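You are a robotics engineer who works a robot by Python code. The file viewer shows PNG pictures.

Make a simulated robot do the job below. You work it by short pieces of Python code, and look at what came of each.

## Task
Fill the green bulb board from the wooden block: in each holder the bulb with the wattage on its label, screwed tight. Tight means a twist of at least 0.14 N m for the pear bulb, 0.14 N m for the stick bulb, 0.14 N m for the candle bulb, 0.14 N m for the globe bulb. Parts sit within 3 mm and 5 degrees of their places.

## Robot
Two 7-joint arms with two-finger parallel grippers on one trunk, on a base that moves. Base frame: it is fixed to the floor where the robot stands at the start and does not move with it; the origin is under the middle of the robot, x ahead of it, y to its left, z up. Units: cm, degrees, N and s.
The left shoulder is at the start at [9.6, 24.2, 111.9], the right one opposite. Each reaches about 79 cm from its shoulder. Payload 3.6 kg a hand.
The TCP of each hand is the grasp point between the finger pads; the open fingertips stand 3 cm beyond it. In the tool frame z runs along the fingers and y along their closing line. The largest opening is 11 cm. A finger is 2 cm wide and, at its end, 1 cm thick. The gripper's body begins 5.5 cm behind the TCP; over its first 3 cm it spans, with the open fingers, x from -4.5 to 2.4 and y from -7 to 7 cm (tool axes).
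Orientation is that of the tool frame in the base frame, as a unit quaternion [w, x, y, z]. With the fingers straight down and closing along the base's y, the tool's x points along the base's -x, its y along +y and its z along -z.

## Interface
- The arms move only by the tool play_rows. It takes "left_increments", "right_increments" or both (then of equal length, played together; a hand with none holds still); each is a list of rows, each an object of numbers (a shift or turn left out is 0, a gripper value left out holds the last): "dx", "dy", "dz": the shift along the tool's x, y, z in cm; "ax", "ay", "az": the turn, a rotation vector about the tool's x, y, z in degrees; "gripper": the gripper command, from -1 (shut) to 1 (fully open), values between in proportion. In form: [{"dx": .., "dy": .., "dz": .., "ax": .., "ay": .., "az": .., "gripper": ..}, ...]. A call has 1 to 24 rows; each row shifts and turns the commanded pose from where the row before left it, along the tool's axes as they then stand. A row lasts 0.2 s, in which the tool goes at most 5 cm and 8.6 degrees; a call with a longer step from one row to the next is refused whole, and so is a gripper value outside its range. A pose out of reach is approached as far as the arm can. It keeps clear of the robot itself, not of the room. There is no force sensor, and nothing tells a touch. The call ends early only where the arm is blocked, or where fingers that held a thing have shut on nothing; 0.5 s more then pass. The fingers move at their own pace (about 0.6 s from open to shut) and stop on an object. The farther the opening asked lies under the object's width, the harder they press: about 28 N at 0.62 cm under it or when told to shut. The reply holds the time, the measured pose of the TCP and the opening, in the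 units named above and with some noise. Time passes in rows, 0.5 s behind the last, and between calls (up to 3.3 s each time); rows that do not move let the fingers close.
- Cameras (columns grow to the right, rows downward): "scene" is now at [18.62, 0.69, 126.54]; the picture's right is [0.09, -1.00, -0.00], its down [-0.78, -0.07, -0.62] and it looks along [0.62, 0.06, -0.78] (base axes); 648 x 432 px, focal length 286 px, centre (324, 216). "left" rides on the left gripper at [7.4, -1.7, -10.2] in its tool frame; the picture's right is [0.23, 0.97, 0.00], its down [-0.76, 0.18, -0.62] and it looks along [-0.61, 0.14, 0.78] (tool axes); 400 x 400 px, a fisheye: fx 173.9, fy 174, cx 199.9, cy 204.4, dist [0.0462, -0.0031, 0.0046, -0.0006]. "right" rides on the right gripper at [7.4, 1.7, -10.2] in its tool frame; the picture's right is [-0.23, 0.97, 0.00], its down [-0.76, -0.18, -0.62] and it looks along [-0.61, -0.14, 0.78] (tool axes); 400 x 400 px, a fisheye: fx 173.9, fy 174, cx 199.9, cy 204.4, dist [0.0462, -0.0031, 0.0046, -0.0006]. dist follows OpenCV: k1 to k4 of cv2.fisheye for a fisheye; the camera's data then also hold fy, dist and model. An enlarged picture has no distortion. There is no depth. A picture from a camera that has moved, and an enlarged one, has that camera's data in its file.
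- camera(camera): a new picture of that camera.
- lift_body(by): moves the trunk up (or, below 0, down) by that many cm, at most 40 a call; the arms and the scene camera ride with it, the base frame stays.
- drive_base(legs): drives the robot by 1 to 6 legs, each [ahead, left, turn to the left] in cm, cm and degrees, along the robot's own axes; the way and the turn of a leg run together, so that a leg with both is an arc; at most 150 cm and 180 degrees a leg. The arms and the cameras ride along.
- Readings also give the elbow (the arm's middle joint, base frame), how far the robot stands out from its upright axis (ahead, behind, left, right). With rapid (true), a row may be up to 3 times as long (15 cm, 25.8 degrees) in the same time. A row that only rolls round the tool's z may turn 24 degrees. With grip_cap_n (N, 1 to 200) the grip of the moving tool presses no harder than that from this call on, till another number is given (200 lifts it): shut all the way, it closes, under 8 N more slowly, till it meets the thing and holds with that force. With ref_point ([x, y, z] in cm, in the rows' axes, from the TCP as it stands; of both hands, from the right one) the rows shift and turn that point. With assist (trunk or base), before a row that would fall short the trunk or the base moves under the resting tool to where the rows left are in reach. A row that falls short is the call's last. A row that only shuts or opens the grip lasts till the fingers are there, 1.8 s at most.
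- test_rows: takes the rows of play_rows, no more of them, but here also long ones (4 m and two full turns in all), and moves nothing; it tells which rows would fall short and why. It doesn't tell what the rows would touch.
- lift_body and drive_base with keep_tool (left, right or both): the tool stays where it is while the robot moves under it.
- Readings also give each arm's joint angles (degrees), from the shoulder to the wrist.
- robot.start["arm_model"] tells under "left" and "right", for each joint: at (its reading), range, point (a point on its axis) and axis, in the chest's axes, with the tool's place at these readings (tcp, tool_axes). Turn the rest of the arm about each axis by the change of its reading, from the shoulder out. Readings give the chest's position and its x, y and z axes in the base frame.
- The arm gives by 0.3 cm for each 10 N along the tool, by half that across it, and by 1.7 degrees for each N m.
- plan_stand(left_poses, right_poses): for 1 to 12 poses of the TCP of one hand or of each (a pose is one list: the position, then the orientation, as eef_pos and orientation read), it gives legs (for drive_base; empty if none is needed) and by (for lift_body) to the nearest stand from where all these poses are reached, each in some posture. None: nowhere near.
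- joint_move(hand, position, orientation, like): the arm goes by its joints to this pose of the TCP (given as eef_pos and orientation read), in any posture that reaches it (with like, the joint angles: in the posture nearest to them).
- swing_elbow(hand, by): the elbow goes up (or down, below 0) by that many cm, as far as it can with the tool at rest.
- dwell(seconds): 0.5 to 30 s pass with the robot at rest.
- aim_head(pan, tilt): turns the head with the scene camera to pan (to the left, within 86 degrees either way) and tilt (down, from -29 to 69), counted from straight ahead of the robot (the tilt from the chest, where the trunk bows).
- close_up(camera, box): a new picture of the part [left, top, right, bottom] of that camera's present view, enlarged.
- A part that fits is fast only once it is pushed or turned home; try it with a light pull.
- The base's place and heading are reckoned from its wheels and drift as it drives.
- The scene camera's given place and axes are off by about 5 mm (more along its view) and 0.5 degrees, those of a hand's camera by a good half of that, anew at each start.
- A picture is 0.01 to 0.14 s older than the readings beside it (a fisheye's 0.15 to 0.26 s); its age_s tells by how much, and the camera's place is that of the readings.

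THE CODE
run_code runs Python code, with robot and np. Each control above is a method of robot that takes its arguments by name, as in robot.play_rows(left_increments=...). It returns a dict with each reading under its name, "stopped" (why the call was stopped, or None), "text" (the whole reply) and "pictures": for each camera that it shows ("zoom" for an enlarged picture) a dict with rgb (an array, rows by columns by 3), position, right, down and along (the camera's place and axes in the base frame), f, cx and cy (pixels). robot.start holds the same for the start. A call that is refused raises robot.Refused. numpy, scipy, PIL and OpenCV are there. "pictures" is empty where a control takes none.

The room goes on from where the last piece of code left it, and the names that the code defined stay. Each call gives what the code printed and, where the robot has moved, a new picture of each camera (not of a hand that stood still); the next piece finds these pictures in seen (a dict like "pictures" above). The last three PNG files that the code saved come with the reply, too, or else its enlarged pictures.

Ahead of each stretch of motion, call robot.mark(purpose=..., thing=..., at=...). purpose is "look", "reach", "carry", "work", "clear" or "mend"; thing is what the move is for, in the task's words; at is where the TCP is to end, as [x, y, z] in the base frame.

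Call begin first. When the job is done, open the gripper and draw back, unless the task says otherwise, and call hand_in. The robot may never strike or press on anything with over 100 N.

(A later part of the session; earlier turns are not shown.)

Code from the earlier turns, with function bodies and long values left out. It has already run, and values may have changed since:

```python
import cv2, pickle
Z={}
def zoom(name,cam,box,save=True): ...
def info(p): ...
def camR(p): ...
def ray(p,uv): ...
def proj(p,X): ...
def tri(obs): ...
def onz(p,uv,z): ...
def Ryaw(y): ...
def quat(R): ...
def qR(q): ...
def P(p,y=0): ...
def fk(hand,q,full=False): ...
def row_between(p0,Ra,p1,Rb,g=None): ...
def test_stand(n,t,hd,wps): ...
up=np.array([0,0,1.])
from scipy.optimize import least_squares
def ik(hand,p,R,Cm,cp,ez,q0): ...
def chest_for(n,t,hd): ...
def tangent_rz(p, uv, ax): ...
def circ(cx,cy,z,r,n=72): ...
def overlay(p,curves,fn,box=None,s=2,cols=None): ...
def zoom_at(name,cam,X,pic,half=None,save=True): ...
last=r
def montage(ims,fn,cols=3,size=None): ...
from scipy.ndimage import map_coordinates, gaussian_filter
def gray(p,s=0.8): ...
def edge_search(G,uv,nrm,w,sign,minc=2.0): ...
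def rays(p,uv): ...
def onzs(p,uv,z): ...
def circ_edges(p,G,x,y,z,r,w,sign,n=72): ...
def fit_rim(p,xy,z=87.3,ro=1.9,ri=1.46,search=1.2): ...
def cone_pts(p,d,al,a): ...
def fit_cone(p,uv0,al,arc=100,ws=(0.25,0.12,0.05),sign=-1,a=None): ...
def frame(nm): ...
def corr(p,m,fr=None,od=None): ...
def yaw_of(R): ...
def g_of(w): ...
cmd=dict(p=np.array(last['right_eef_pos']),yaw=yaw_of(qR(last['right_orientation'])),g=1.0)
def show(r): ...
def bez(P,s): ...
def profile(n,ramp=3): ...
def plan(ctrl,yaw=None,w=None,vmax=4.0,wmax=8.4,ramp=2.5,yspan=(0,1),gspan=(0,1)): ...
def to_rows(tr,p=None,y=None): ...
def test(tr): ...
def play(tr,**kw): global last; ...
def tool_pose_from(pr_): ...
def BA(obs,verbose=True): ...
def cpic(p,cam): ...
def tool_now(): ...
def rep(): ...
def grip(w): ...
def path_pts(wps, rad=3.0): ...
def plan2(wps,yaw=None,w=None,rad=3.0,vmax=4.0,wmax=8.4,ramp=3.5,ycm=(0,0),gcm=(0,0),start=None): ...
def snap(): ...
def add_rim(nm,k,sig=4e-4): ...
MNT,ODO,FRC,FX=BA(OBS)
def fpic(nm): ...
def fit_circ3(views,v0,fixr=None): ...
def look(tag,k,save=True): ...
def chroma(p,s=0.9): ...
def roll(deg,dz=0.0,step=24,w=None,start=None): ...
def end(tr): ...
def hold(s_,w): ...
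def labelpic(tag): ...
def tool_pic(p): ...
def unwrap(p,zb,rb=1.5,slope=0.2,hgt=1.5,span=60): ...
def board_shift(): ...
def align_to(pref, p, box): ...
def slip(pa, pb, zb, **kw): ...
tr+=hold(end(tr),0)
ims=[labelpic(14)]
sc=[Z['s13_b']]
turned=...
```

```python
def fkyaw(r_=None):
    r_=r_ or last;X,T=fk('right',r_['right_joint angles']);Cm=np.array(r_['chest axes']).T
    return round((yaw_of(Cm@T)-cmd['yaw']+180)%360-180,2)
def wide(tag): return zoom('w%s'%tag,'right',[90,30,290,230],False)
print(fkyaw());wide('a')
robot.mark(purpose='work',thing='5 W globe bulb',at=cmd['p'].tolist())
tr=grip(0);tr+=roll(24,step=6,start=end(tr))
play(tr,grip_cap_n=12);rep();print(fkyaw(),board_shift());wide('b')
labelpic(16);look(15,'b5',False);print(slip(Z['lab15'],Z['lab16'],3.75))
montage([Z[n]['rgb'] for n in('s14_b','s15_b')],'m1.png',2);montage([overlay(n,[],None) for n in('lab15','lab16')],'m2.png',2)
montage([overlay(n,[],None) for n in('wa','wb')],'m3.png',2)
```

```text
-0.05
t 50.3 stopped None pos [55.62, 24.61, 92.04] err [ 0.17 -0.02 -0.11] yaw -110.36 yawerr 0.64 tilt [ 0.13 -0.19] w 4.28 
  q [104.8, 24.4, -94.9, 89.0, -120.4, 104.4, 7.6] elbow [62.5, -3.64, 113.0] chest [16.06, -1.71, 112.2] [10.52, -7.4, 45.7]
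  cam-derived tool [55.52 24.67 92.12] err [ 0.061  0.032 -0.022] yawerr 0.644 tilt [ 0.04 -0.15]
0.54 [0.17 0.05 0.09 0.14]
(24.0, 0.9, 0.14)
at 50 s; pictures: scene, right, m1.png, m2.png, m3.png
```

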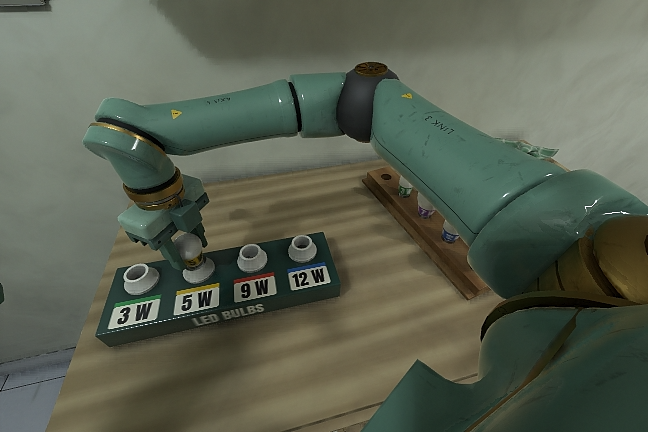

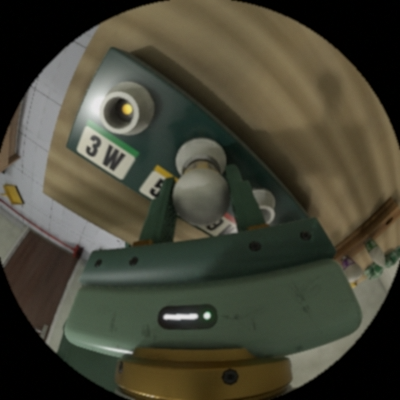

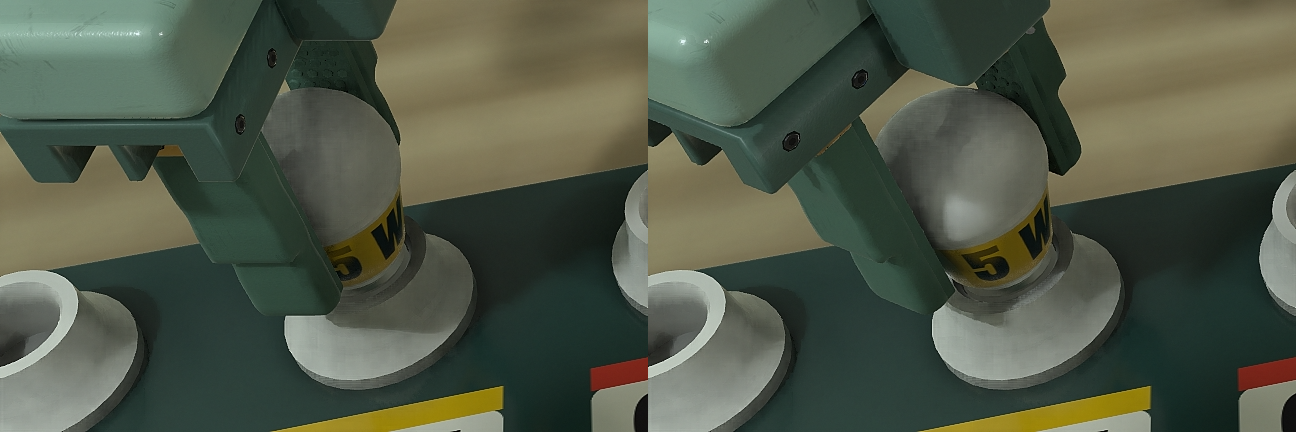

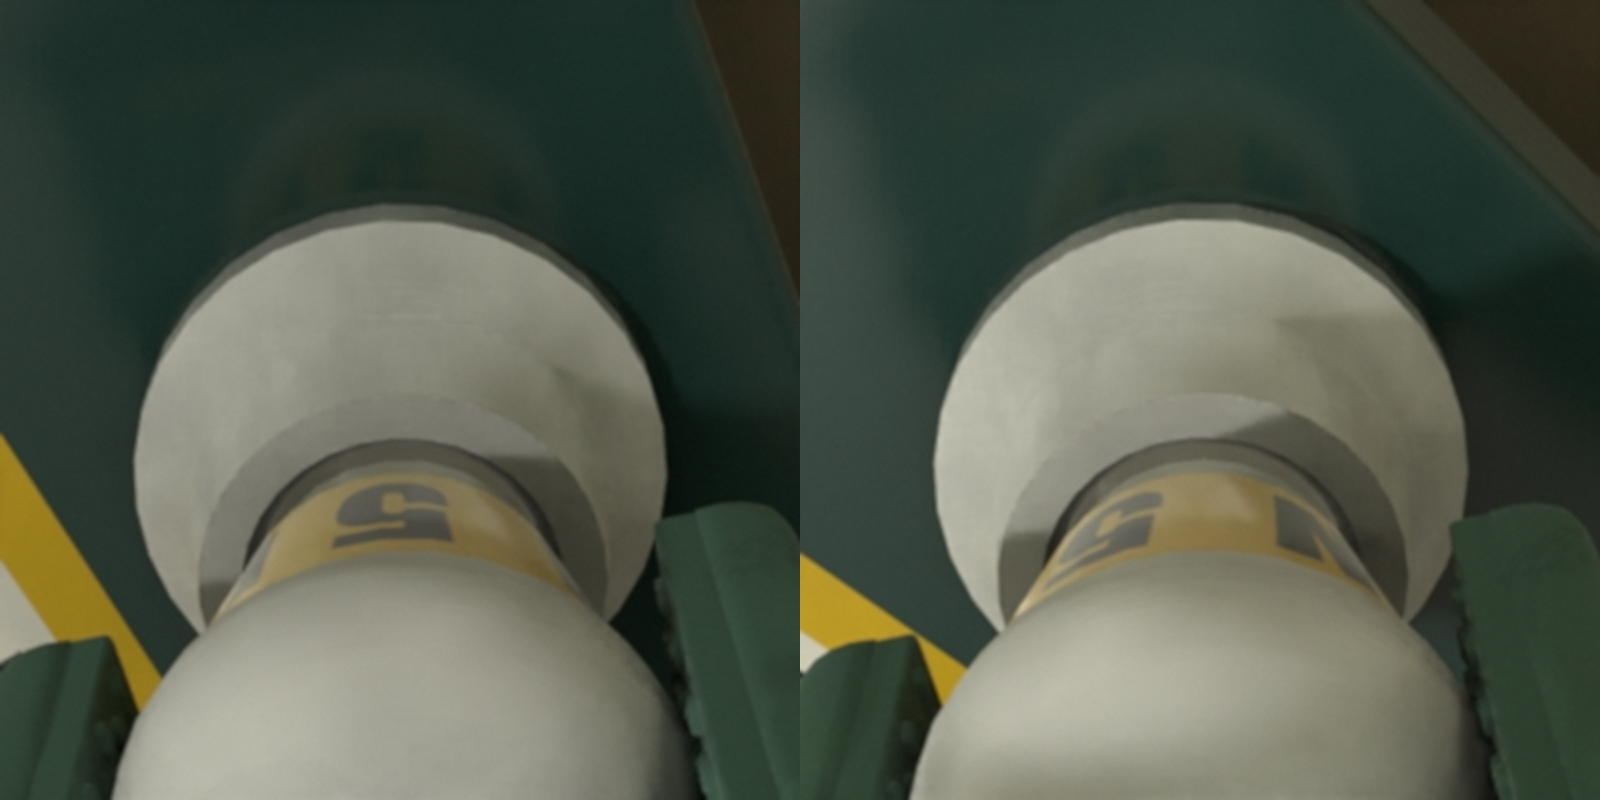

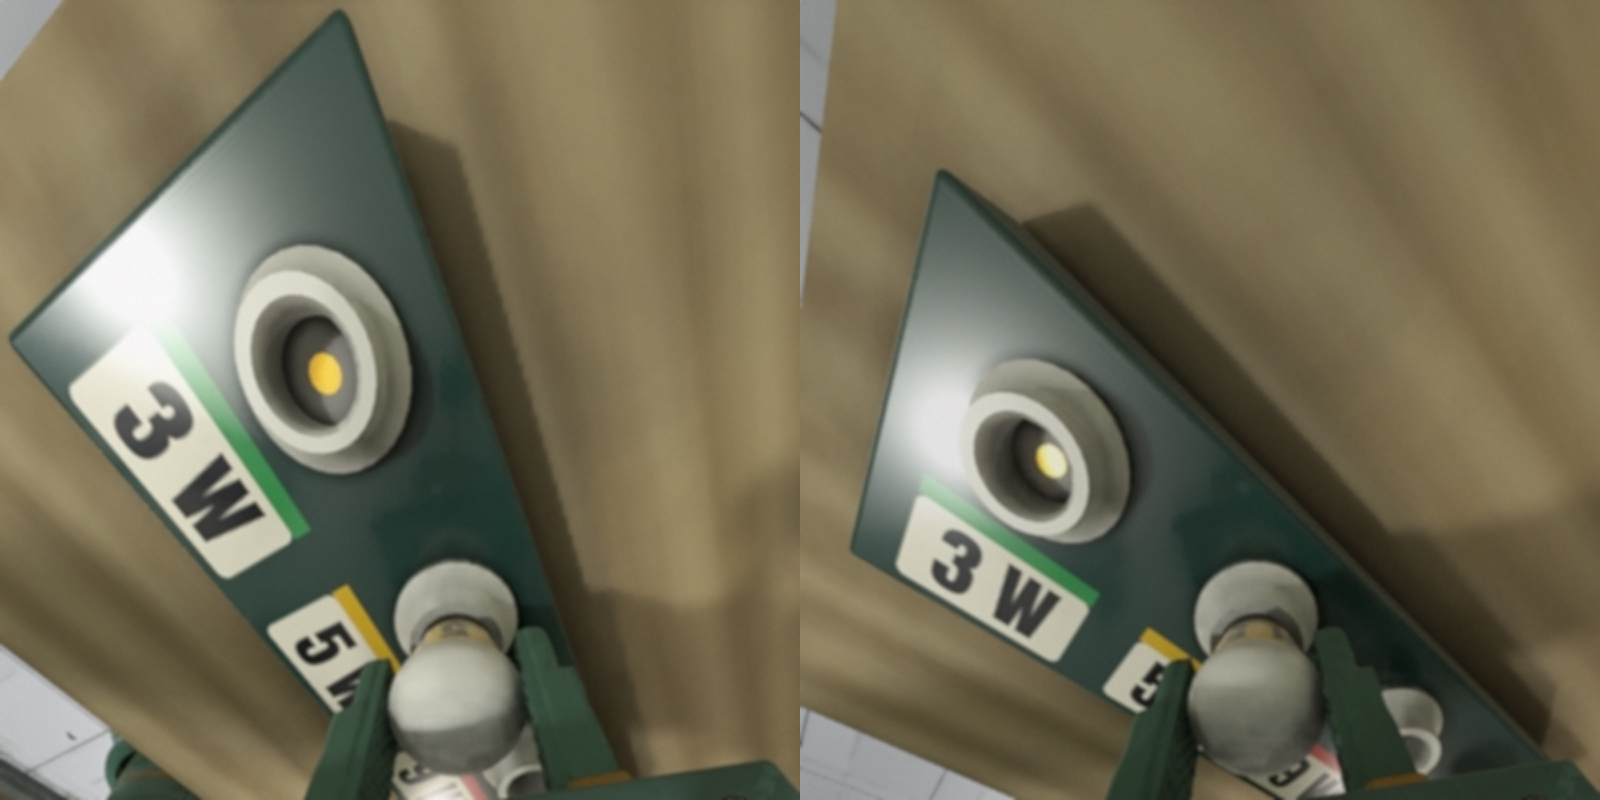

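```python
def profile_of(nm,ax,z0,z1,rmax=3.2):
    q=fpic(nm);G=gaussian_filter(q['rgb'].astype(float),(0.8,0.8,0));mx=G.max(2);mn=G.min(2)
    wood=(G[...,0]-G[...,2]>0.17*G[...,0])&(G[...,1]>0.55*G[...,0])
    out=[]
    for z in np.arange(z0,z1,0.4):
        rr=0
        for r_ in np.arange(0.1,rmax,0.02):
            uv=proj(q,circ(ax[0],ax[1],z,r_,90));m=map_coordinates(wood.astype(float),[uv[:,1]-.5,uv[:,0]-.5],order=1,mode='nearest')
            if (m>0.5).sum()>=3:break
            rr=r_
        out.append((round(float(z),1),round(float(rr),2)))
    return out
BX=dict(b3=np.array([81.77,-16.90]),b12=np.array([67.29,-23.90]),b9=np.array([60.10,-27.42]))
for k,z1 in(('b3',91.5),('b12',94),('b9',91)): print(k,profile_of('s1_'+k,BX[k],84,z1))
p0=cmd['p'];g=np.r_[BX['b3'],87.5]
tr=grip(6.0);tr+=plan2([[p0[0],p0[1],100],[g[0],g[1],98.5],g],yaw=-15,rad=[2.5,3],ycm=(0,5),start=end(tr))
print(len(tr),np.array([t[0] for t in tr]).round(1).tolist(),test(tr))
```

```text
b3 [(84.0, 1.36), (84.4, 1.42), (84.8, 1.46), (85.2, 1.56), (85.6, 1.58), (86.0, 1.7), (86.4, 1.74), (86.8, 1.8), (87.2, 1.8), (87.6, 1.76), (88.0, 1.7), (88.4, 1.62), (88.8, 1.5), (89.2, 1.38), (89.6, 1.26), (90.0, 1.06), (90.4, 0.86), (90.8, 0.64), (91.2, 0.28)]
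b12 [(84.0, 1.48), (84.4, 1.56), (84.8, 1.66), (85.2, 1.74), (85.6, 1.84), (86.0, 1.9), (86.4, 1.96), (86.8, 1.94), (87.2, 1.96), (87.6, 1.96), (88.0, 1.98), (88.4, 1.96), (88.8, 1.96), (89.2, 1.96), (89.6, 1.98), (90.0, 1.96), (90.4, 1.98), (90.8, 1.98), (91.2, 1.98), (91.6, 1.98), (92.0, 1.94), (92.4, 1.84), (92.8, 1.62), (93.2, 1.26), (93.6, 0.72)]
b9 [(84.0, 0.0), (84.4, 0.46), (84.8, 0.86), (85.2, 1.26), (85.6, 1.66), (86.0, 2.06), (86.4, 2.38), (86.8, 2.46), (87.2, 2.56), (87.6, 2.64), (88.0, 2.7), (88.4, 2.7), (88.8, 2.62), (89.2, 2.5), (89.6, 2.28), (90.0, 1.96), (90.4, 1.5), (90.8, 1.02)]
21 [[55.5, 24.6, 92.1], [55.5, 24.6, 92.7], [55.5, 24.6, 94.4], [55.5, 24.6, 97.2], [56.8, 22.5, 99.7], [58.9, 19.2, 99.8], [61.0, 15.9, 99.7], [63.1, 12.6, 99.6], [65.2, 9.3, 99.4], [67.3, 5.9, 99.3], [69.4, 2.6, 99.2], [71.5, -0.7, 99.1], [73.6, -4.0, 99.0], [75.7, -7.4, 98.8], [77.8, -10.7, 98.7], [79.9, -14.0, 98.4], [81.7, -16.7, 96.5], [81.8, -16.9, 92.6], [81.8, -16.9, 89.7], [81.8, -16.9, 88.1], [81.8, -16.9, 87.5]] every row is in reach
at 50 s; pictures: scene
```

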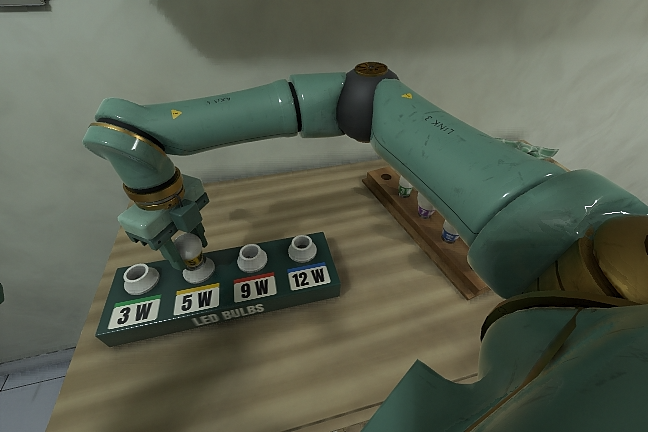

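```python
p0=cmd['p'].copy();g=np.r_[BX['b3'],87.8]
robot.mark(purpose='clear',thing='5 W globe bulb',at=p0.tolist())
play(grip(6.0));rep();print(fkyaw())
tr=plan2([[p0[0],p0[1],100],[g[0],g[1],98.5],g],yaw=-15,rad=[2.5,3],ycm=(0,5))
robot.mark(purpose='reach',thing='3 W candle bulb',at=g.tolist())
play(tr);rep()
P20=snap();zoom_at('s20_b','scene',g,P20['scene'],save=False);zoom_at('r20_b','right',g,P20['right'],half=55,save=False)
prof=[(83.65,1.4),(85.6,1.62),(87,1.81),(88.4,1.62),(89.6,1.26),(90.4,.86),(91.3,.2)]
overlay(tool_pic(Z['r20_b']),[circ(0,0,87.73-z,r_) for z,r_ in prof],'m1.png');overlay('s20_b',[],'m2.png')
zoom_at('s20_g','scene',FX['hb5']+2.5*up,P20['scene'])
```

```text
t 51.5 stopped None pos [55.61, 24.66, 92.16] err [0.16 0.03 0.01] yaw -110.94 yawerr 0.06 tilt [ 0.06 -0.09] w 5.97 
  q [104.8, 24.1, -94.8, 88.8, -120.4, 104.6, 8.1] elbow [62.58, -3.19, 112.75] chest [16.02, -1.74, 112.2] [10.52, -7.4, 45.7]
  cam-derived tool [55.35 24.69 92.12] err [-0.1    0.06  -0.026] yawerr 0.015 tilt [-0.03 -0.25]
0.03
t 56.0 stopped None pos [81.85, -16.99, 87.84] err [ 0.08 -0.09  0.04] yaw -14.82 yawerr 0.18 tilt [-0.1   0.13] w 5.97 
  q [119.3, 85.7, -117.5, 86.8, -116.9, 95.4, -147.9] elbow [60.46, -35.47, 111.95] chest [16.03, -1.76, 112.21] [10.52, -7.4, 45.7]
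  cam-derived tool [ 81.99 -16.93  87.88] err [ 0.22  -0.032  0.075] yawerr 0.228 tilt [0.08 0.07]
at 56 s; pictures: scene, right, m1.png, m2.png, s20_g.png
```

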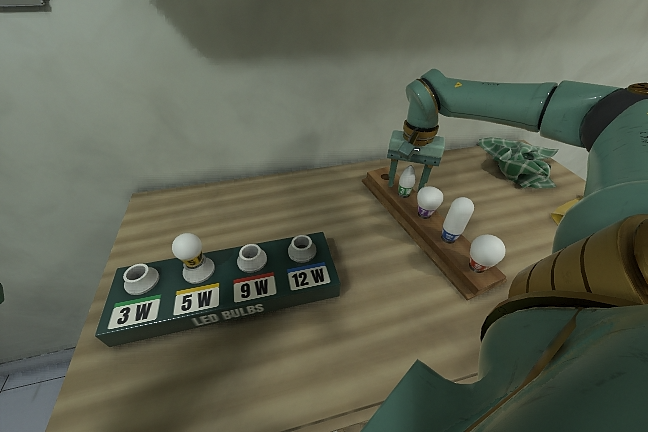

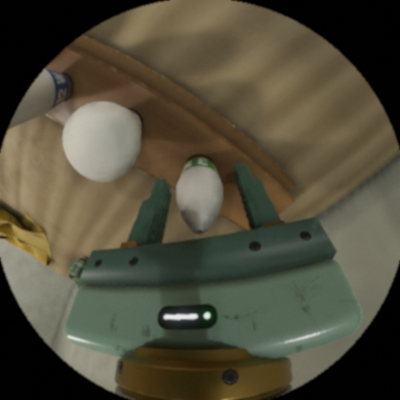

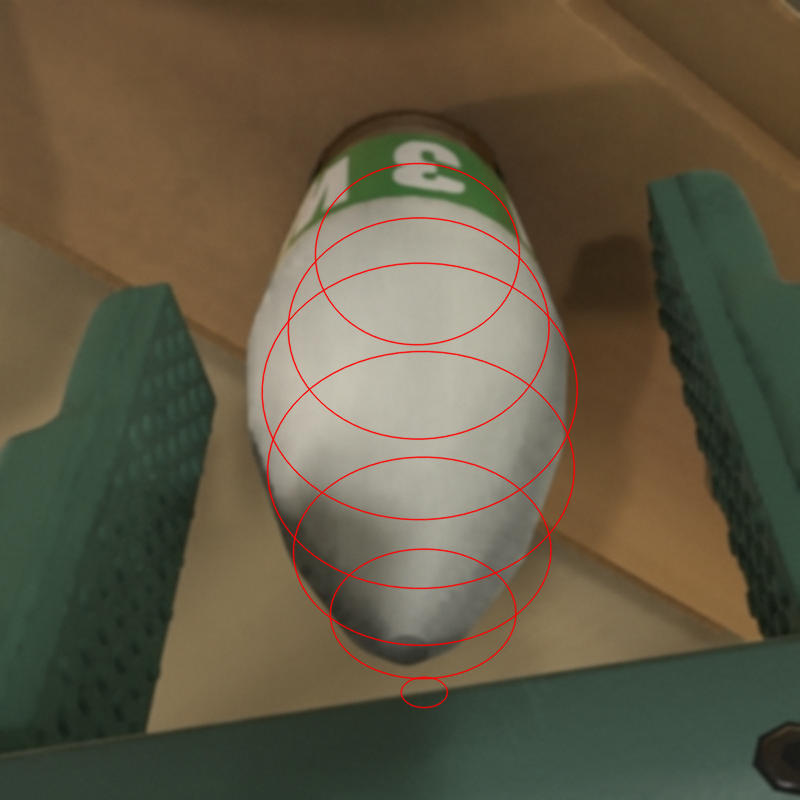

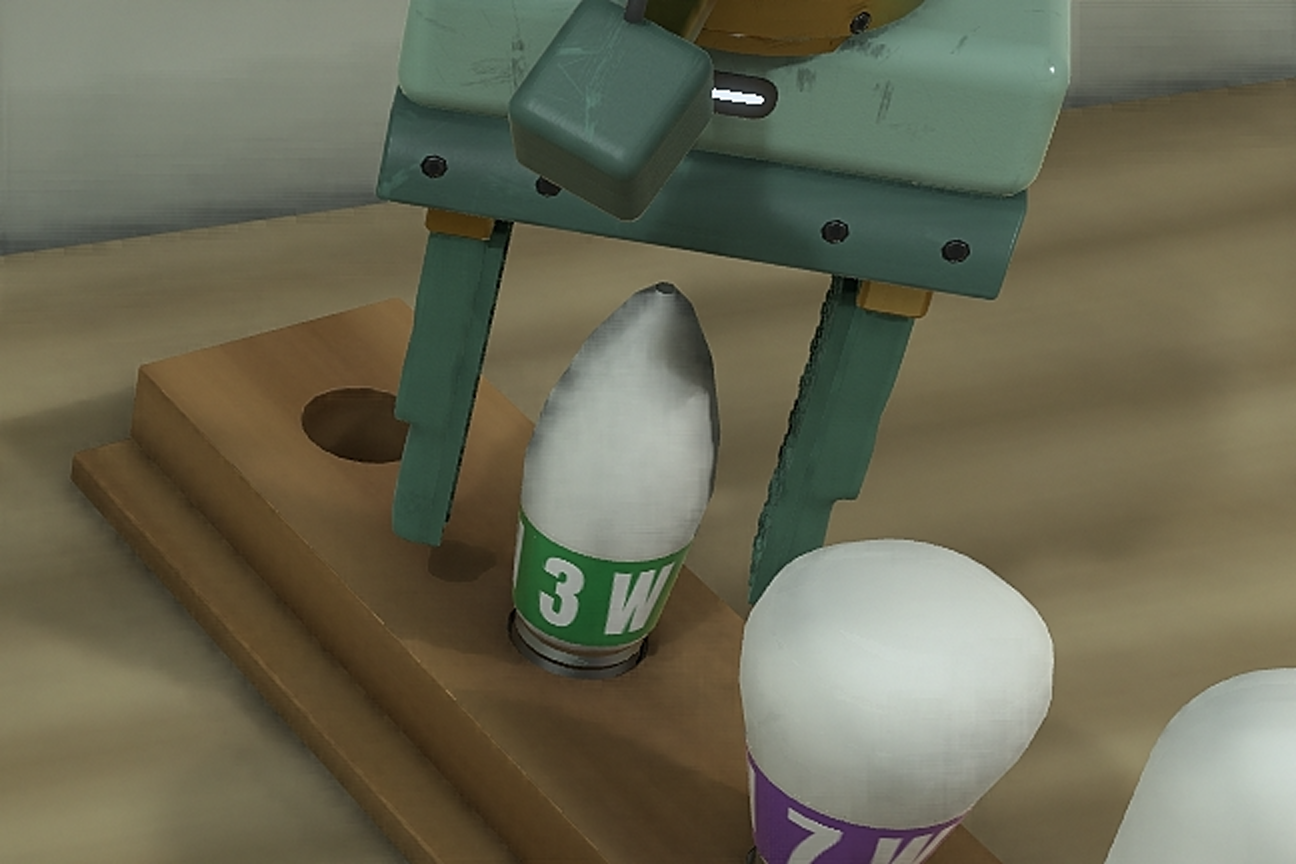

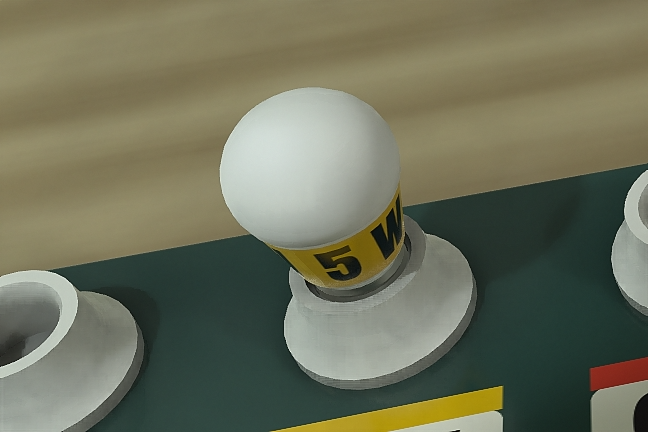

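```python
qt=tool_pic(Z['r20_b'])
for z in(-3.55,-3.45,-3.3,-3.1): print('tip',onz(qt,(204,325),z))
# hole edge in block top, label bottom
for z in(5.0,5.2):
    v,res=fit_circ3([(qt,np.array([(312,168),(335,136),(370,116),(408,110),(445,116),(480,136),(502,168)])/2+.25)],[0,0,z,1.47],fixr=1.47);
    X=onzs(qt,np.array([(312,168),(335,136),(370,116),(408,110),(445,116),(480,136),(502,168)])/2+.25,z)
    s=least_squares(lambda v:np.linalg.norm(X[:,:2]-v[:2],axis=1)-v[2],[0,0,1.5]);print('hole',z,s.x)
qs=fpic('s20_b')
X=onzs(qs,np.array([(301,422),(315,398),(345,389),(380,390),(390,463),(360,461),(325,449)])/2+.25,82.83)
s=least_squares(lambda v:np.linalg.norm(X[:,:2]-v[:2],axis=1)-v[2],[89,-13,1.5]);print('empty hole',s.x)
print('tip in scene',proj(qs,FX['tip3'])*2,'seen (665,288)')
SCR=np.array([[2.362,y,-6.44] for y in(4.589,2.516,-2.516,-4.589)])
for nm,pp in(('cmd',cmd['p']),('read',np.array(last['right_eef_pos'])),('cam',tool_pose_from(P20['right'])[0])):
    print(nm,(proj(qs,pp+SCR@Ryaw(-14.8).T)*2).round(1).tolist(),'seen (433,166),(548,184),(834,231),(956,251)')
print(P20['right']['age_s'],P20['scene']['age_s'])
```

```text
tip [ 0.541 -0.021 -3.55 ]
tip [ 0.433 -0.046 -3.45 ]
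tip [ 0.272 -0.083 -3.3  ]
tip [ 0.056 -0.132 -3.1  ]
hole 5.0 [ 0.308 -0.065  1.459]
hole 5.2 [ 0.21  -0.087  1.479]
empty hole [ 88.844 -13.383   1.413]
tip in scene [[665.726 286.706]] seen (665,288)
cmd [[432.5, 177.6], [547.6, 196.3], [834.0, 243.1], [954.9, 262.8]] seen (433,166),(548,184),(834,231),(956,251)
read [[437.2, 173.4], [552.4, 192.2], [838.7, 238.8], [959.6, 258.5]] seen (433,166),(548,184),(834,231),(956,251)
cam [[433.4, 167.5], [548.3, 186.2], [834.2, 232.7], [954.9, 252.3]] seen (433,166),(548,184),(834,231),(956,251)
0.222 0.019
at 56 s; pictures: none, as the robot has not moved
```

```python
g=cmd['p']+Ryaw(cmd['yaw'])@np.array([0.2,-0.06,0.1])
robot.mark(purpose='reach',thing='3 W candle bulb',at=g.tolist())
play([(g,cmd['yaw'],g_of(4.6)),(g,cmd['yaw'],-1.0)],grip_cap_n=10);rep()
zg3=cmd['p'][2];zoom('r21_b','right',[145,140,255,250],False)
assert 3.2<last['right_grip_width']<3.8
h=FX['hb3'];p0=cmd['p'].copy();hc=h[:2]+np.array([-0.08,0.10])
# pass behind the globe that already stands in the board
tr=plan2([p0+6*up,[hc[0]+9,hc[1]-5,100.5],[hc[0],hc[1],99],[hc[0],hc[1],95.6]],yaw=66,rad=[3,5,2.5],ycm=(3.5,1))
pts=np.array([t[0] for t in tr]);print(len(tr),pts.round(1).tolist(),np.linalg.norm(pts[:,:2]-FX['hb5'][:2],axis=1).min())
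t_=test(tr+[(np.r_[h[:2],92],66,None)]);print(t_)
if t_=='every row is in reach':
    robot.mark(purpose='carry',thing='3 W candle bulb',at=[float(hc[0]),float(hc[1]),93.1])
    r=play(tr);rep();print([l for l in r['text'].split('\n') if 'allow' in l])
    P22=look(22,'b3');zoom('r22_c','right',[145,140,255,250],False)
    montage([overlay(tool_pic(Z[n]),[circ(0,0,87.8-z,r_) for z,r_ in prof],None) for n in('r21_b','r22_c')],'m3.png',2)
```

```text
t 58.3 stopped None pos [81.8, -16.87, 87.81] err [0.24 0.04 0.11] yaw -14.82 yawerr 0.18 tilt [-0.36 -0.07] w 3.49 
  q [119.0, 85.6, -117.3, 87.0, -116.9, 95.6, -147.7] elbow [60.46, -35.47, 111.95] chest [16.03, -1.76, 112.2] [10.52, -7.4, 45.7]
  cam-derived tool [ 81.82 -16.82  87.86] err [0.256 0.09  0.155] yawerr 0.193 tilt [-0.2   0.01]
21 [[81.6, -16.9, 88.2], [81.6, -16.9, 89.9], [81.3, -16.3, 92.5], [80.0, -13.2, 94.2], [78.5, -9.8, 94.8], [77.0, -6.3, 95.3], [75.4, -2.8, 95.8], [73.9, 0.7, 96.3], [72.4, 4.1, 96.8], [70.9, 7.6, 97.4], [69.4, 11.1, 97.9], [67.9, 14.5, 98.4], [66.4, 18.0, 98.9], [64.9, 21.5, 99.4], [63.4, 25.0, 99.9], [61.2, 28.1, 100.1], [58.3, 30.5, 99.9], [55.0, 32.4, 99.2], [53.1, 33.5, 97.7], [52.8, 33.7, 96.1], [52.8, 33.7, 95.6]] 6.687341608351997
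right hand would fall short: row 18, 19 (row 18: joint 7 at its end (1 is at the shoulder); short by 2.1 cm and 3.0 degrees; another posture of the arm reaches the last pose; with assist the robot looks for a place from which the rows are in reach)
at 58 s; pictures: scene, right, 285_zoom.png
```

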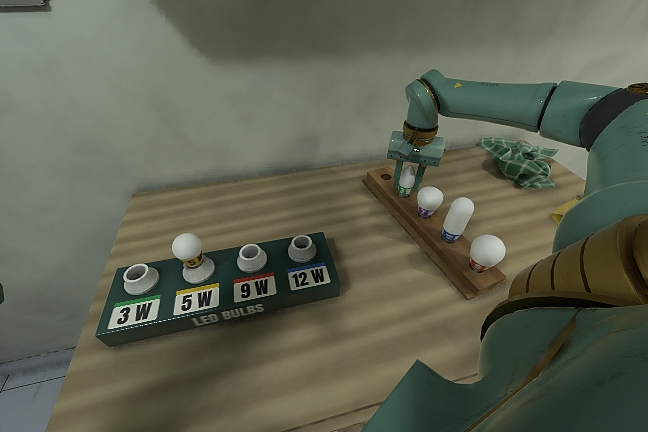

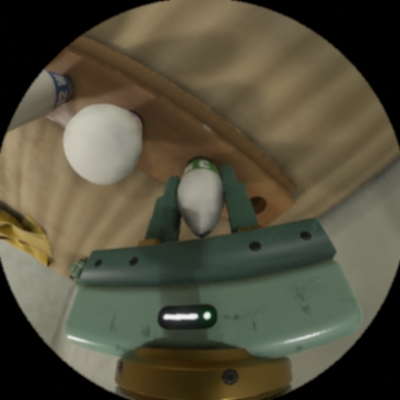

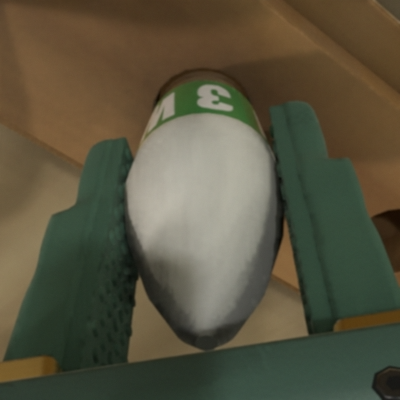

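```python
tr=plan2([p0+np.array([0.1,0,6]),[hc[0]+9,hc[1]-5,100],[hc[0],hc[1],98.5],[hc[0],hc[1],95.6]],yaw=55,rad=[3,5,2.2],ycm=(3.5,0.5))
t_=test(tr+[(np.r_[h[:2],92],55,None)]);print(t_)
if t_=='every row is in reach':
    robot.mark(purpose='carry',thing='3 W candle bulb',at=[float(hc[0]),float(hc[1]),93.1])
    r=play(tr);rep();print([l for l in r['text'].split('\n') if 'allow' in l])
    P22=look(22,'b3');zoom('r22_c','right',[145,140,255,250],False)
    montage([overlay(tool_pic(Z[n]),[circ(0,0,87.85-z,r_) for z,r_ in prof],None) for n in('r21_b','r22_c')],'m3.png',2)
```

```text
every row is in reach
t 62.9 stopped None pos [52.79, 33.62, 95.7] err [ 0.01 -0.04  0.1 ] yaw 55.03 yawerr 0.03 tilt [-0.26 -0.  ] w 3.49 
  q [114.4, 4.3, -105.8, 63.1, -102.6, 99.2, -164.0] elbow [55.91, 4.8, 117.45] chest [16.0, -1.89, 112.23] [10.52, -7.4, 45.7]
  cam-derived tool [52.71 33.7  95.84] err [-0.073  0.033  0.243] yawerr 0.185 tilt [-0.2   0.14]
["right joints allow a turn about the tool's z of: [350.0, 0.0]"]
at 63 s; pictures: scene, right, m1.png, m2.png, m3.png
```

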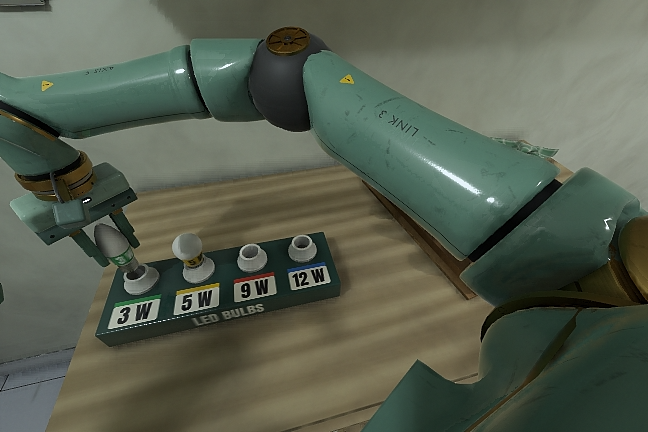

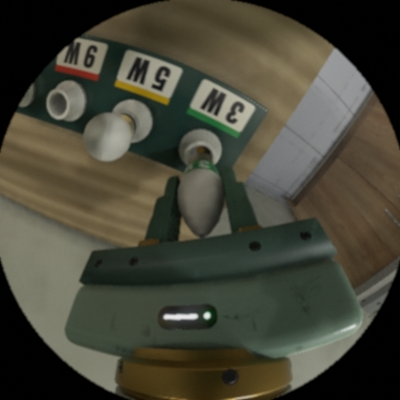

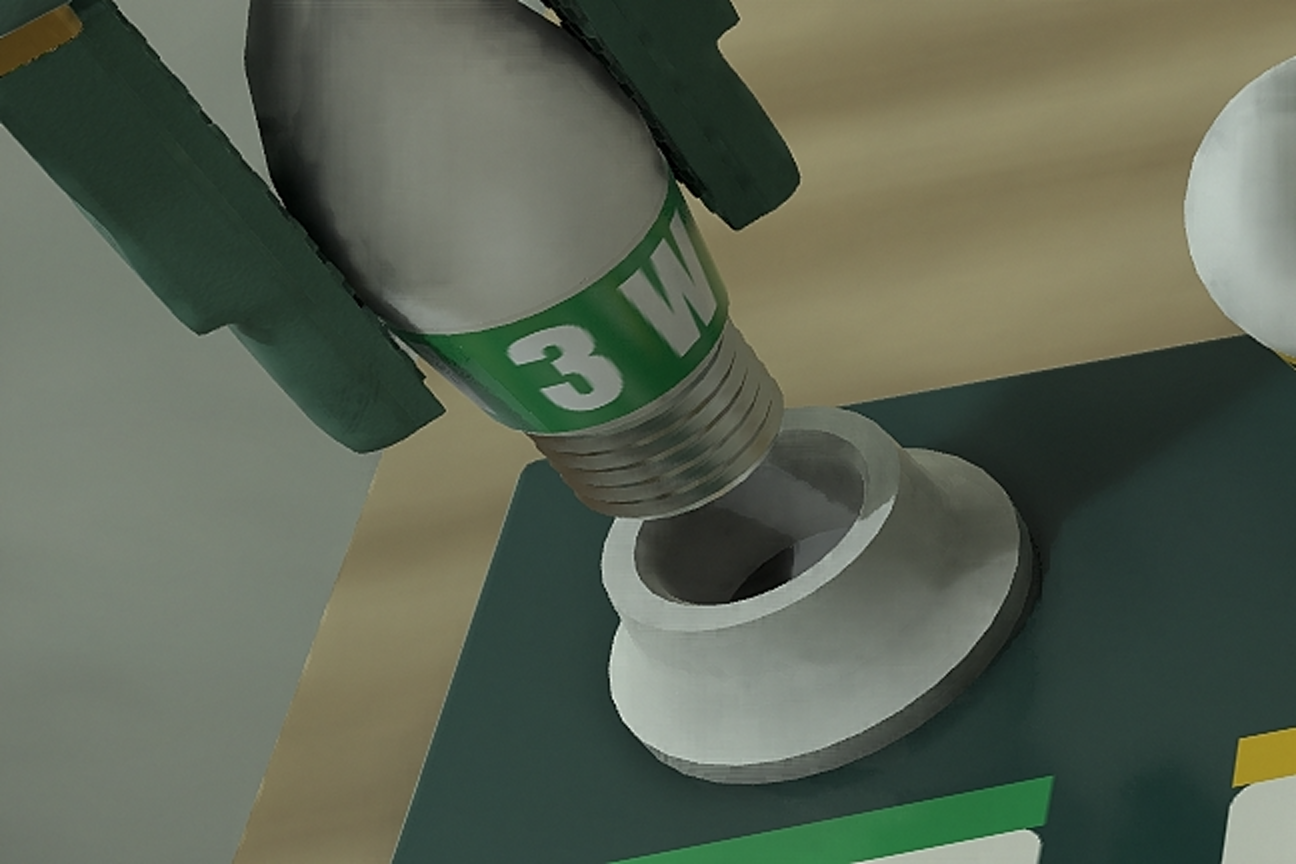

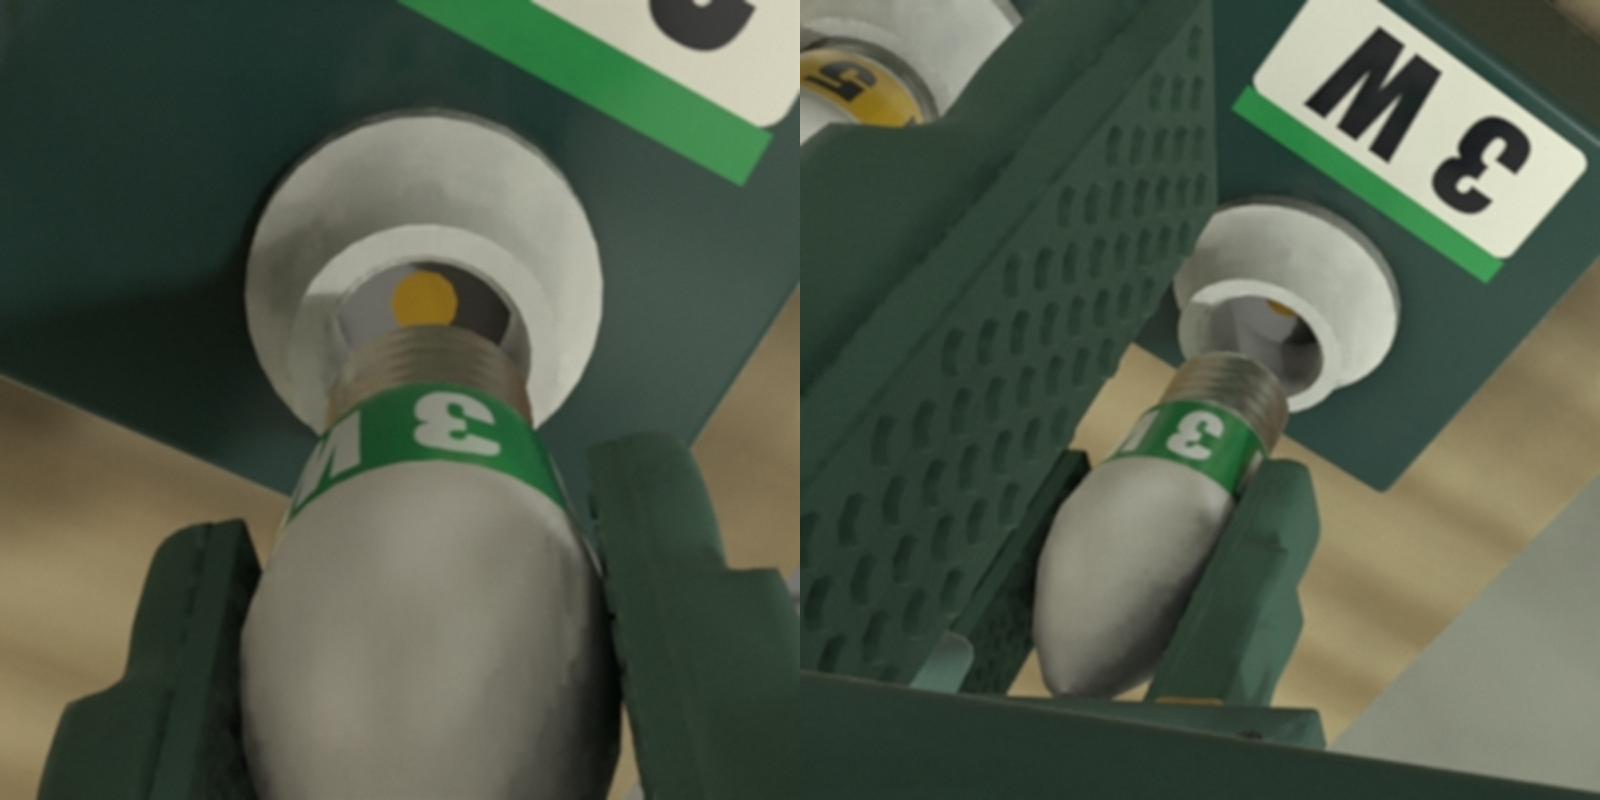

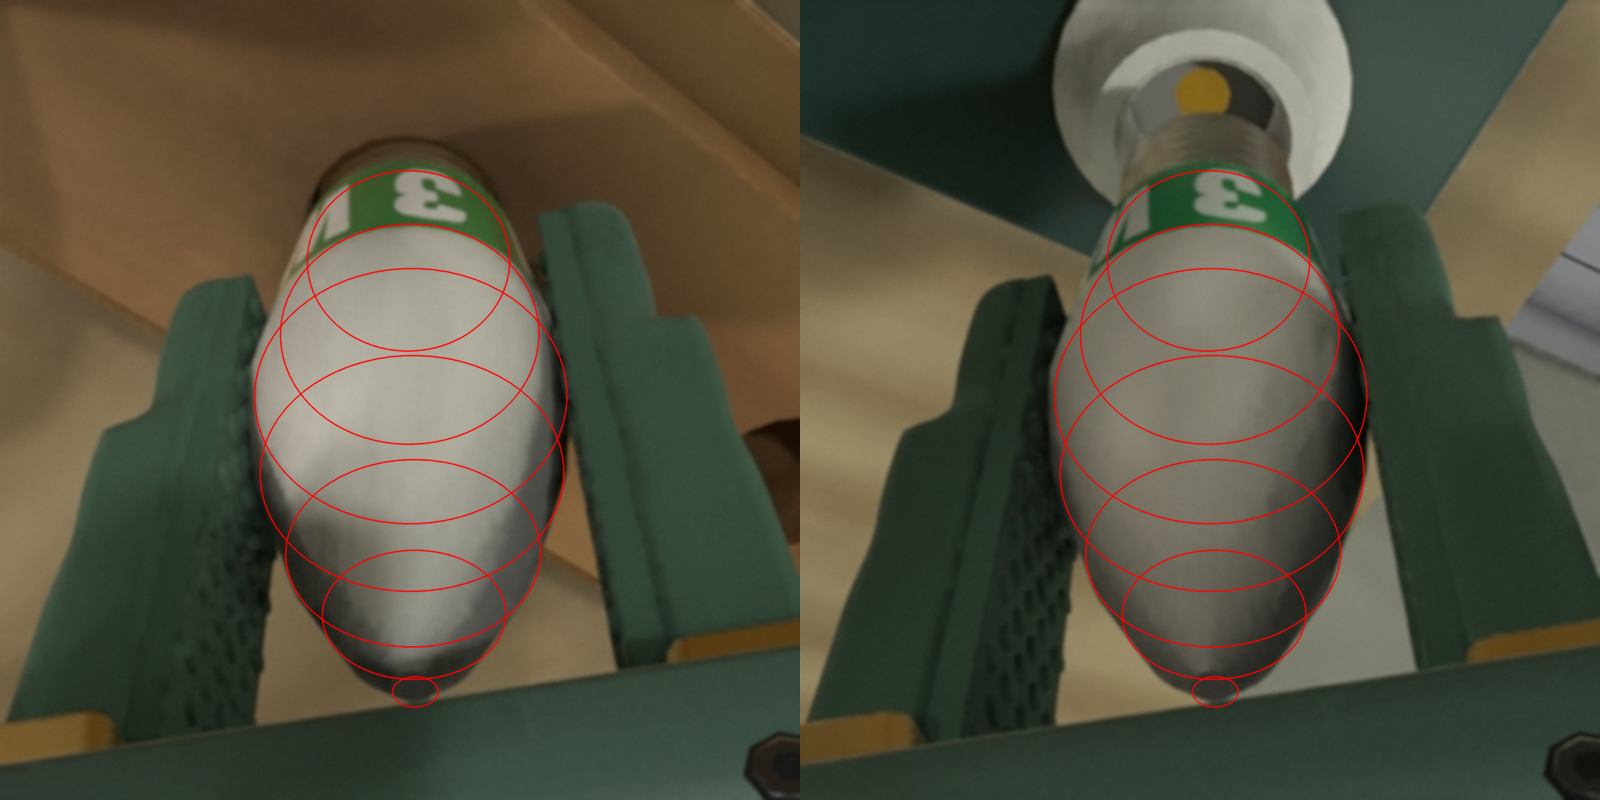

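```python
def anchored(nm,k):
    q=cpic(Z[nm],nm[0]);h=FX['h'+k];v,eo,ei,sg=fit_rim(q,h[:2],z=h[2],search=0.32)
    Xo=onzs(q,eo,h[2])[:,:2];Xi=onzs(q,ei,h[2])[:,:2]
    s=least_squares(lambda v:np.r_[np.linalg.norm(Xo-v,axis=1)-1.9,np.linalg.norm(Xi-v,axis=1)-1.48],v[:2],loss='cauchy',f_scale=0.015)
    print(nm,'rim off',(s.x-h[:2]).round(3),v[2:].round(3),len(eo),len(ei));q['position']=q['position']-np.r_[s.x-h[:2],0];return q
h=FX['hb3'];qs,qr_,ql=[anchored(n,'b3') for n in('s22_b','r22_b','l22_b')]
U=lambda a,o=0:(np.array(a,float)-[o,0])/2+.25
v,res=fit_circ3([(qs,U([(585,504),(610,516),(645,519),(690,510),(730,490),(762,460),(780,428)])),(qr_,U([(352,358),(375,337),(400,327),(430,324),(460,328),(485,340),(505,355)])),(ql,U([(1185,365),(1205,354),(1225,352),(1250,358),(1272,373),(1286,395)],800))],np.r_[h[:2],89.5,1.3],fixr=1.28)
print('cap',v,v[:3]-h,res.round(3))
cs=[circ(*v),circ(*h,1.9),circ(*h,1.48)]
overlay(qs,cs,'m1.png');montage([overlay(q,cs,None) for q in(qr_,ql)],'m2.png',2)
```

```text
s22_b rim off [-0.014 -0.017] [1.895 1.488] 51 57
r22_b rim off [-0.104  0.146] [1.927 1.454] 31 37
l22_b rim off [0.028 0.106] [1.908 1.484] 54 53
cap [52.775 33.579 89.381  1.28 ] [-0.084  0.017  1.923] [ 0.071  0.052  0.052  0.067  0.059  0.001 -0.045  0.019  0.034  0.02  -0.002 -0.004 -0.019 -0.011 -0.001 -0.115 -0.173 -0.211 -0.227 -0.185 -0.001]
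at 63 s; pictures: m1.png, m2.png
```

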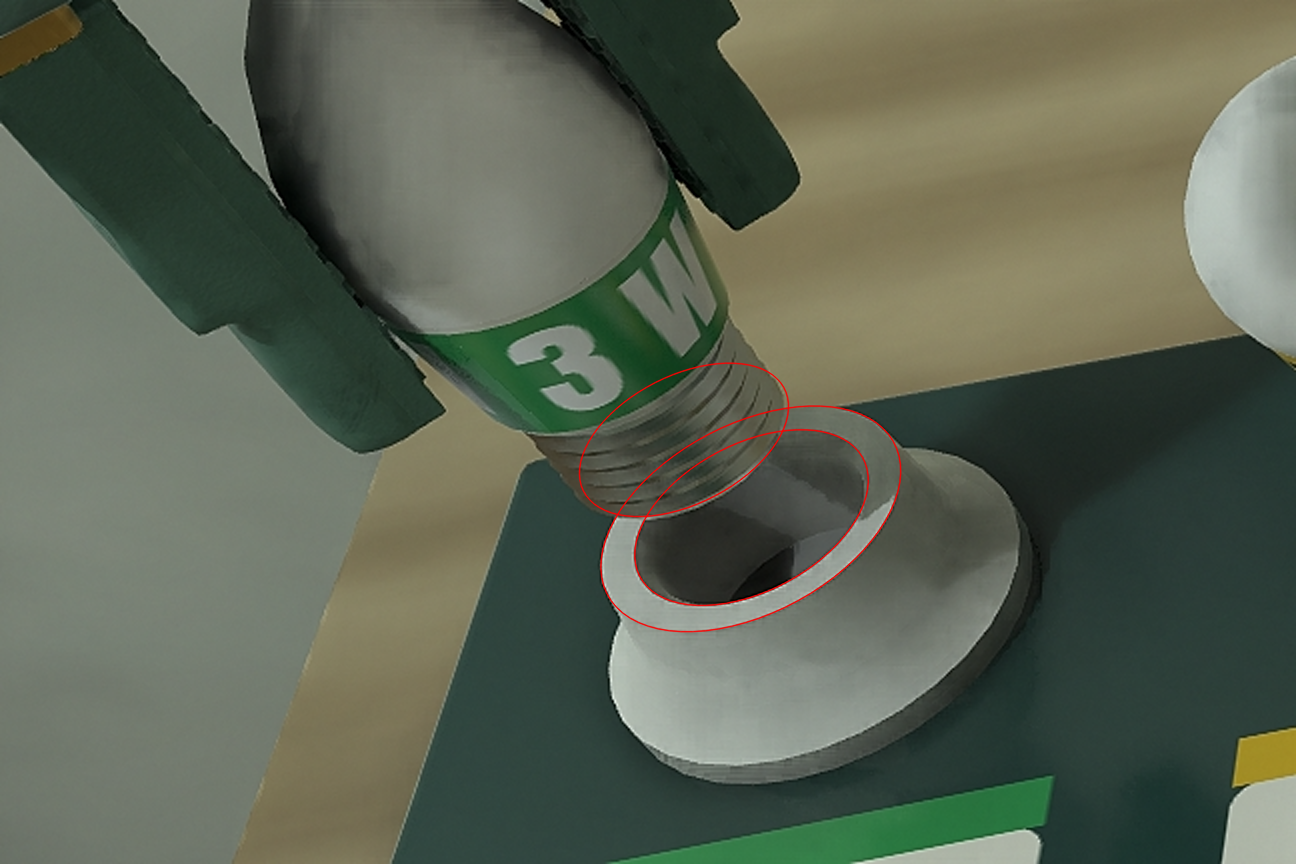

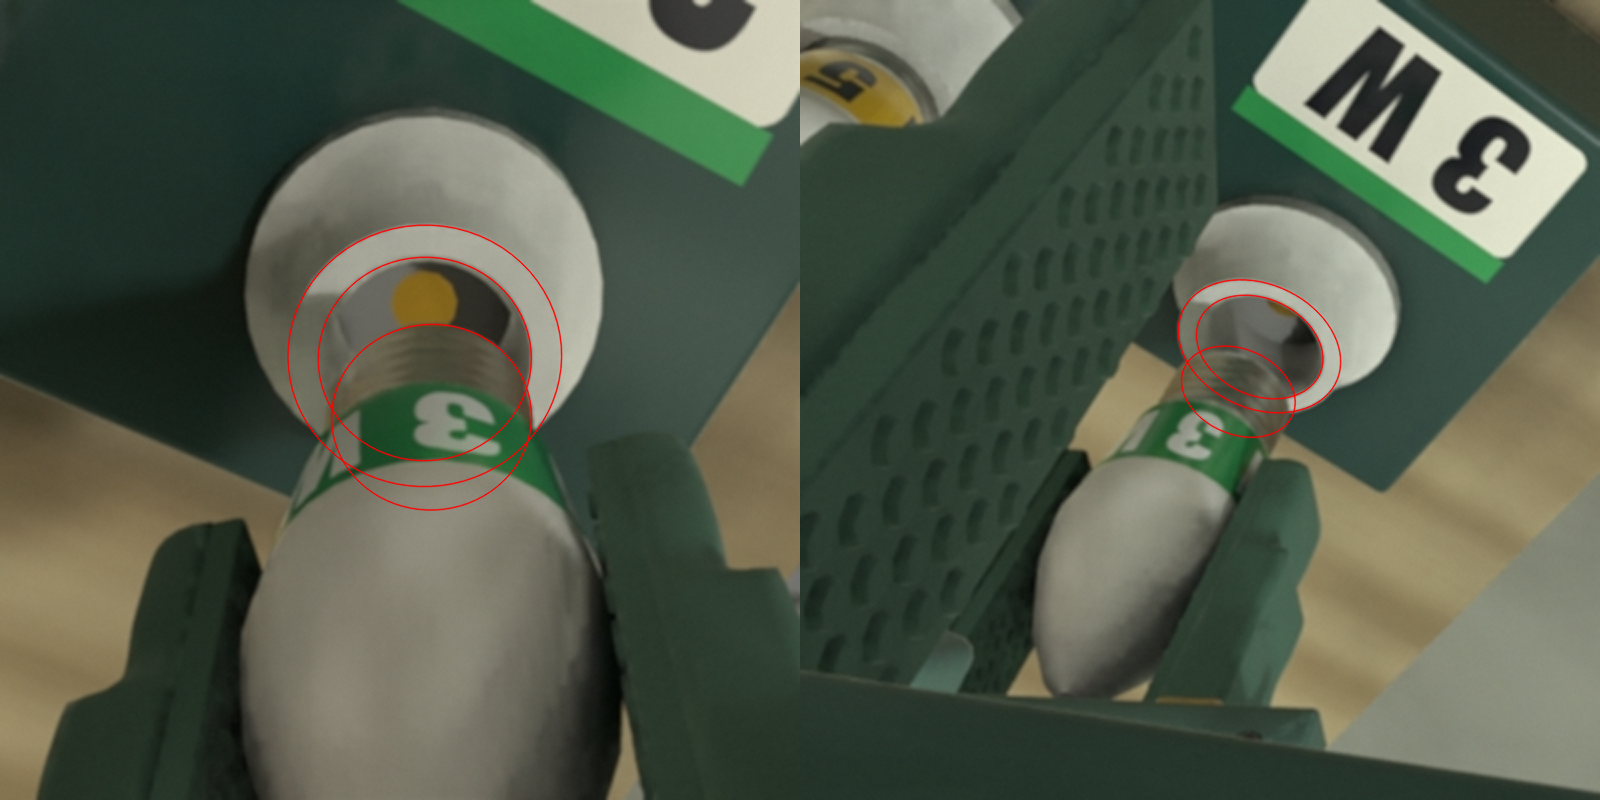

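```python
tg=cmd['p']+np.array([0.06,-0.04,0]);tg[2]=93.1
robot.mark(purpose='carry',thing='3 W candle bulb',at=tg.tolist())
play(plan2([[tg[0],tg[1],95.0],tg],rad=0.3,vmax=0.7,ramp=2));rep();look(23,'b3',False);labelpic(23)
if last['right_eef_pos'][2]<93.55:
    robot.mark(purpose='work',thing='3 W candle bulb',at=(tg-0.15*up).tolist())
    r=play(roll(333,dz=-0.15));rep();print([l for l in r['text'].split('\n') if 'allow' in l])
    look(24,'b3',False);labelpic(24);print(slip(Z['lab23'],Z['lab24'],4.2,slope=0.1),board_shift())
    montage([Z[n]['rgb'] for n in('s23_b','s24_b')],'m1.png',2);montage([Z[n]['rgb'] for n in('lab23','lab24','l23_b','l24_b')],'m2.png',4)
```

```text
t 64.4 stopped None pos [52.89, 33.62, 93.21] err [ 0.05 -0.    0.11] yaw 55.13 yawerr 0.13 tilt [0.05 0.15] w 3.49 
  q [111.9, 4.4, -106.3, 63.5, -103.4, 96.5, -162.4] elbow [55.83, 4.93, 116.26] chest [16.05, -1.9, 112.24] [10.52, -7.4, 45.7]
  cam-derived tool [52.81 33.76 93.28] err [-0.028  0.137  0.185] yawerr 0.017 tilt [-0.03  0.19]
t 67.8 stopped None pos [52.98, 33.5, 93.03] err [ 0.14 -0.12  0.08] yaw -278.11 yawerr -0.11 tilt [0.25 0.06] w 3.48 
  q [95.4, 4.8, -77.4, 63.5, -143.2, 120.8, 159.4] elbow [56.46, 4.63, 108.59] chest [15.94, -1.87, 112.32] [10.52, -7.4, 45.7]
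  cam-derived tool [52.8  33.78 93.01] err [-0.039  0.153  0.059] yawerr -0.055 tilt [0.31 0.11]
["right joints allow a turn about the tool's z of: [20.0, -340.0]"]
(2.5, 0.96, 0.96) [0.25 0.45 0.01 0.23]
at 68 s; pictures: scene, right, m1.png, m2.png
```

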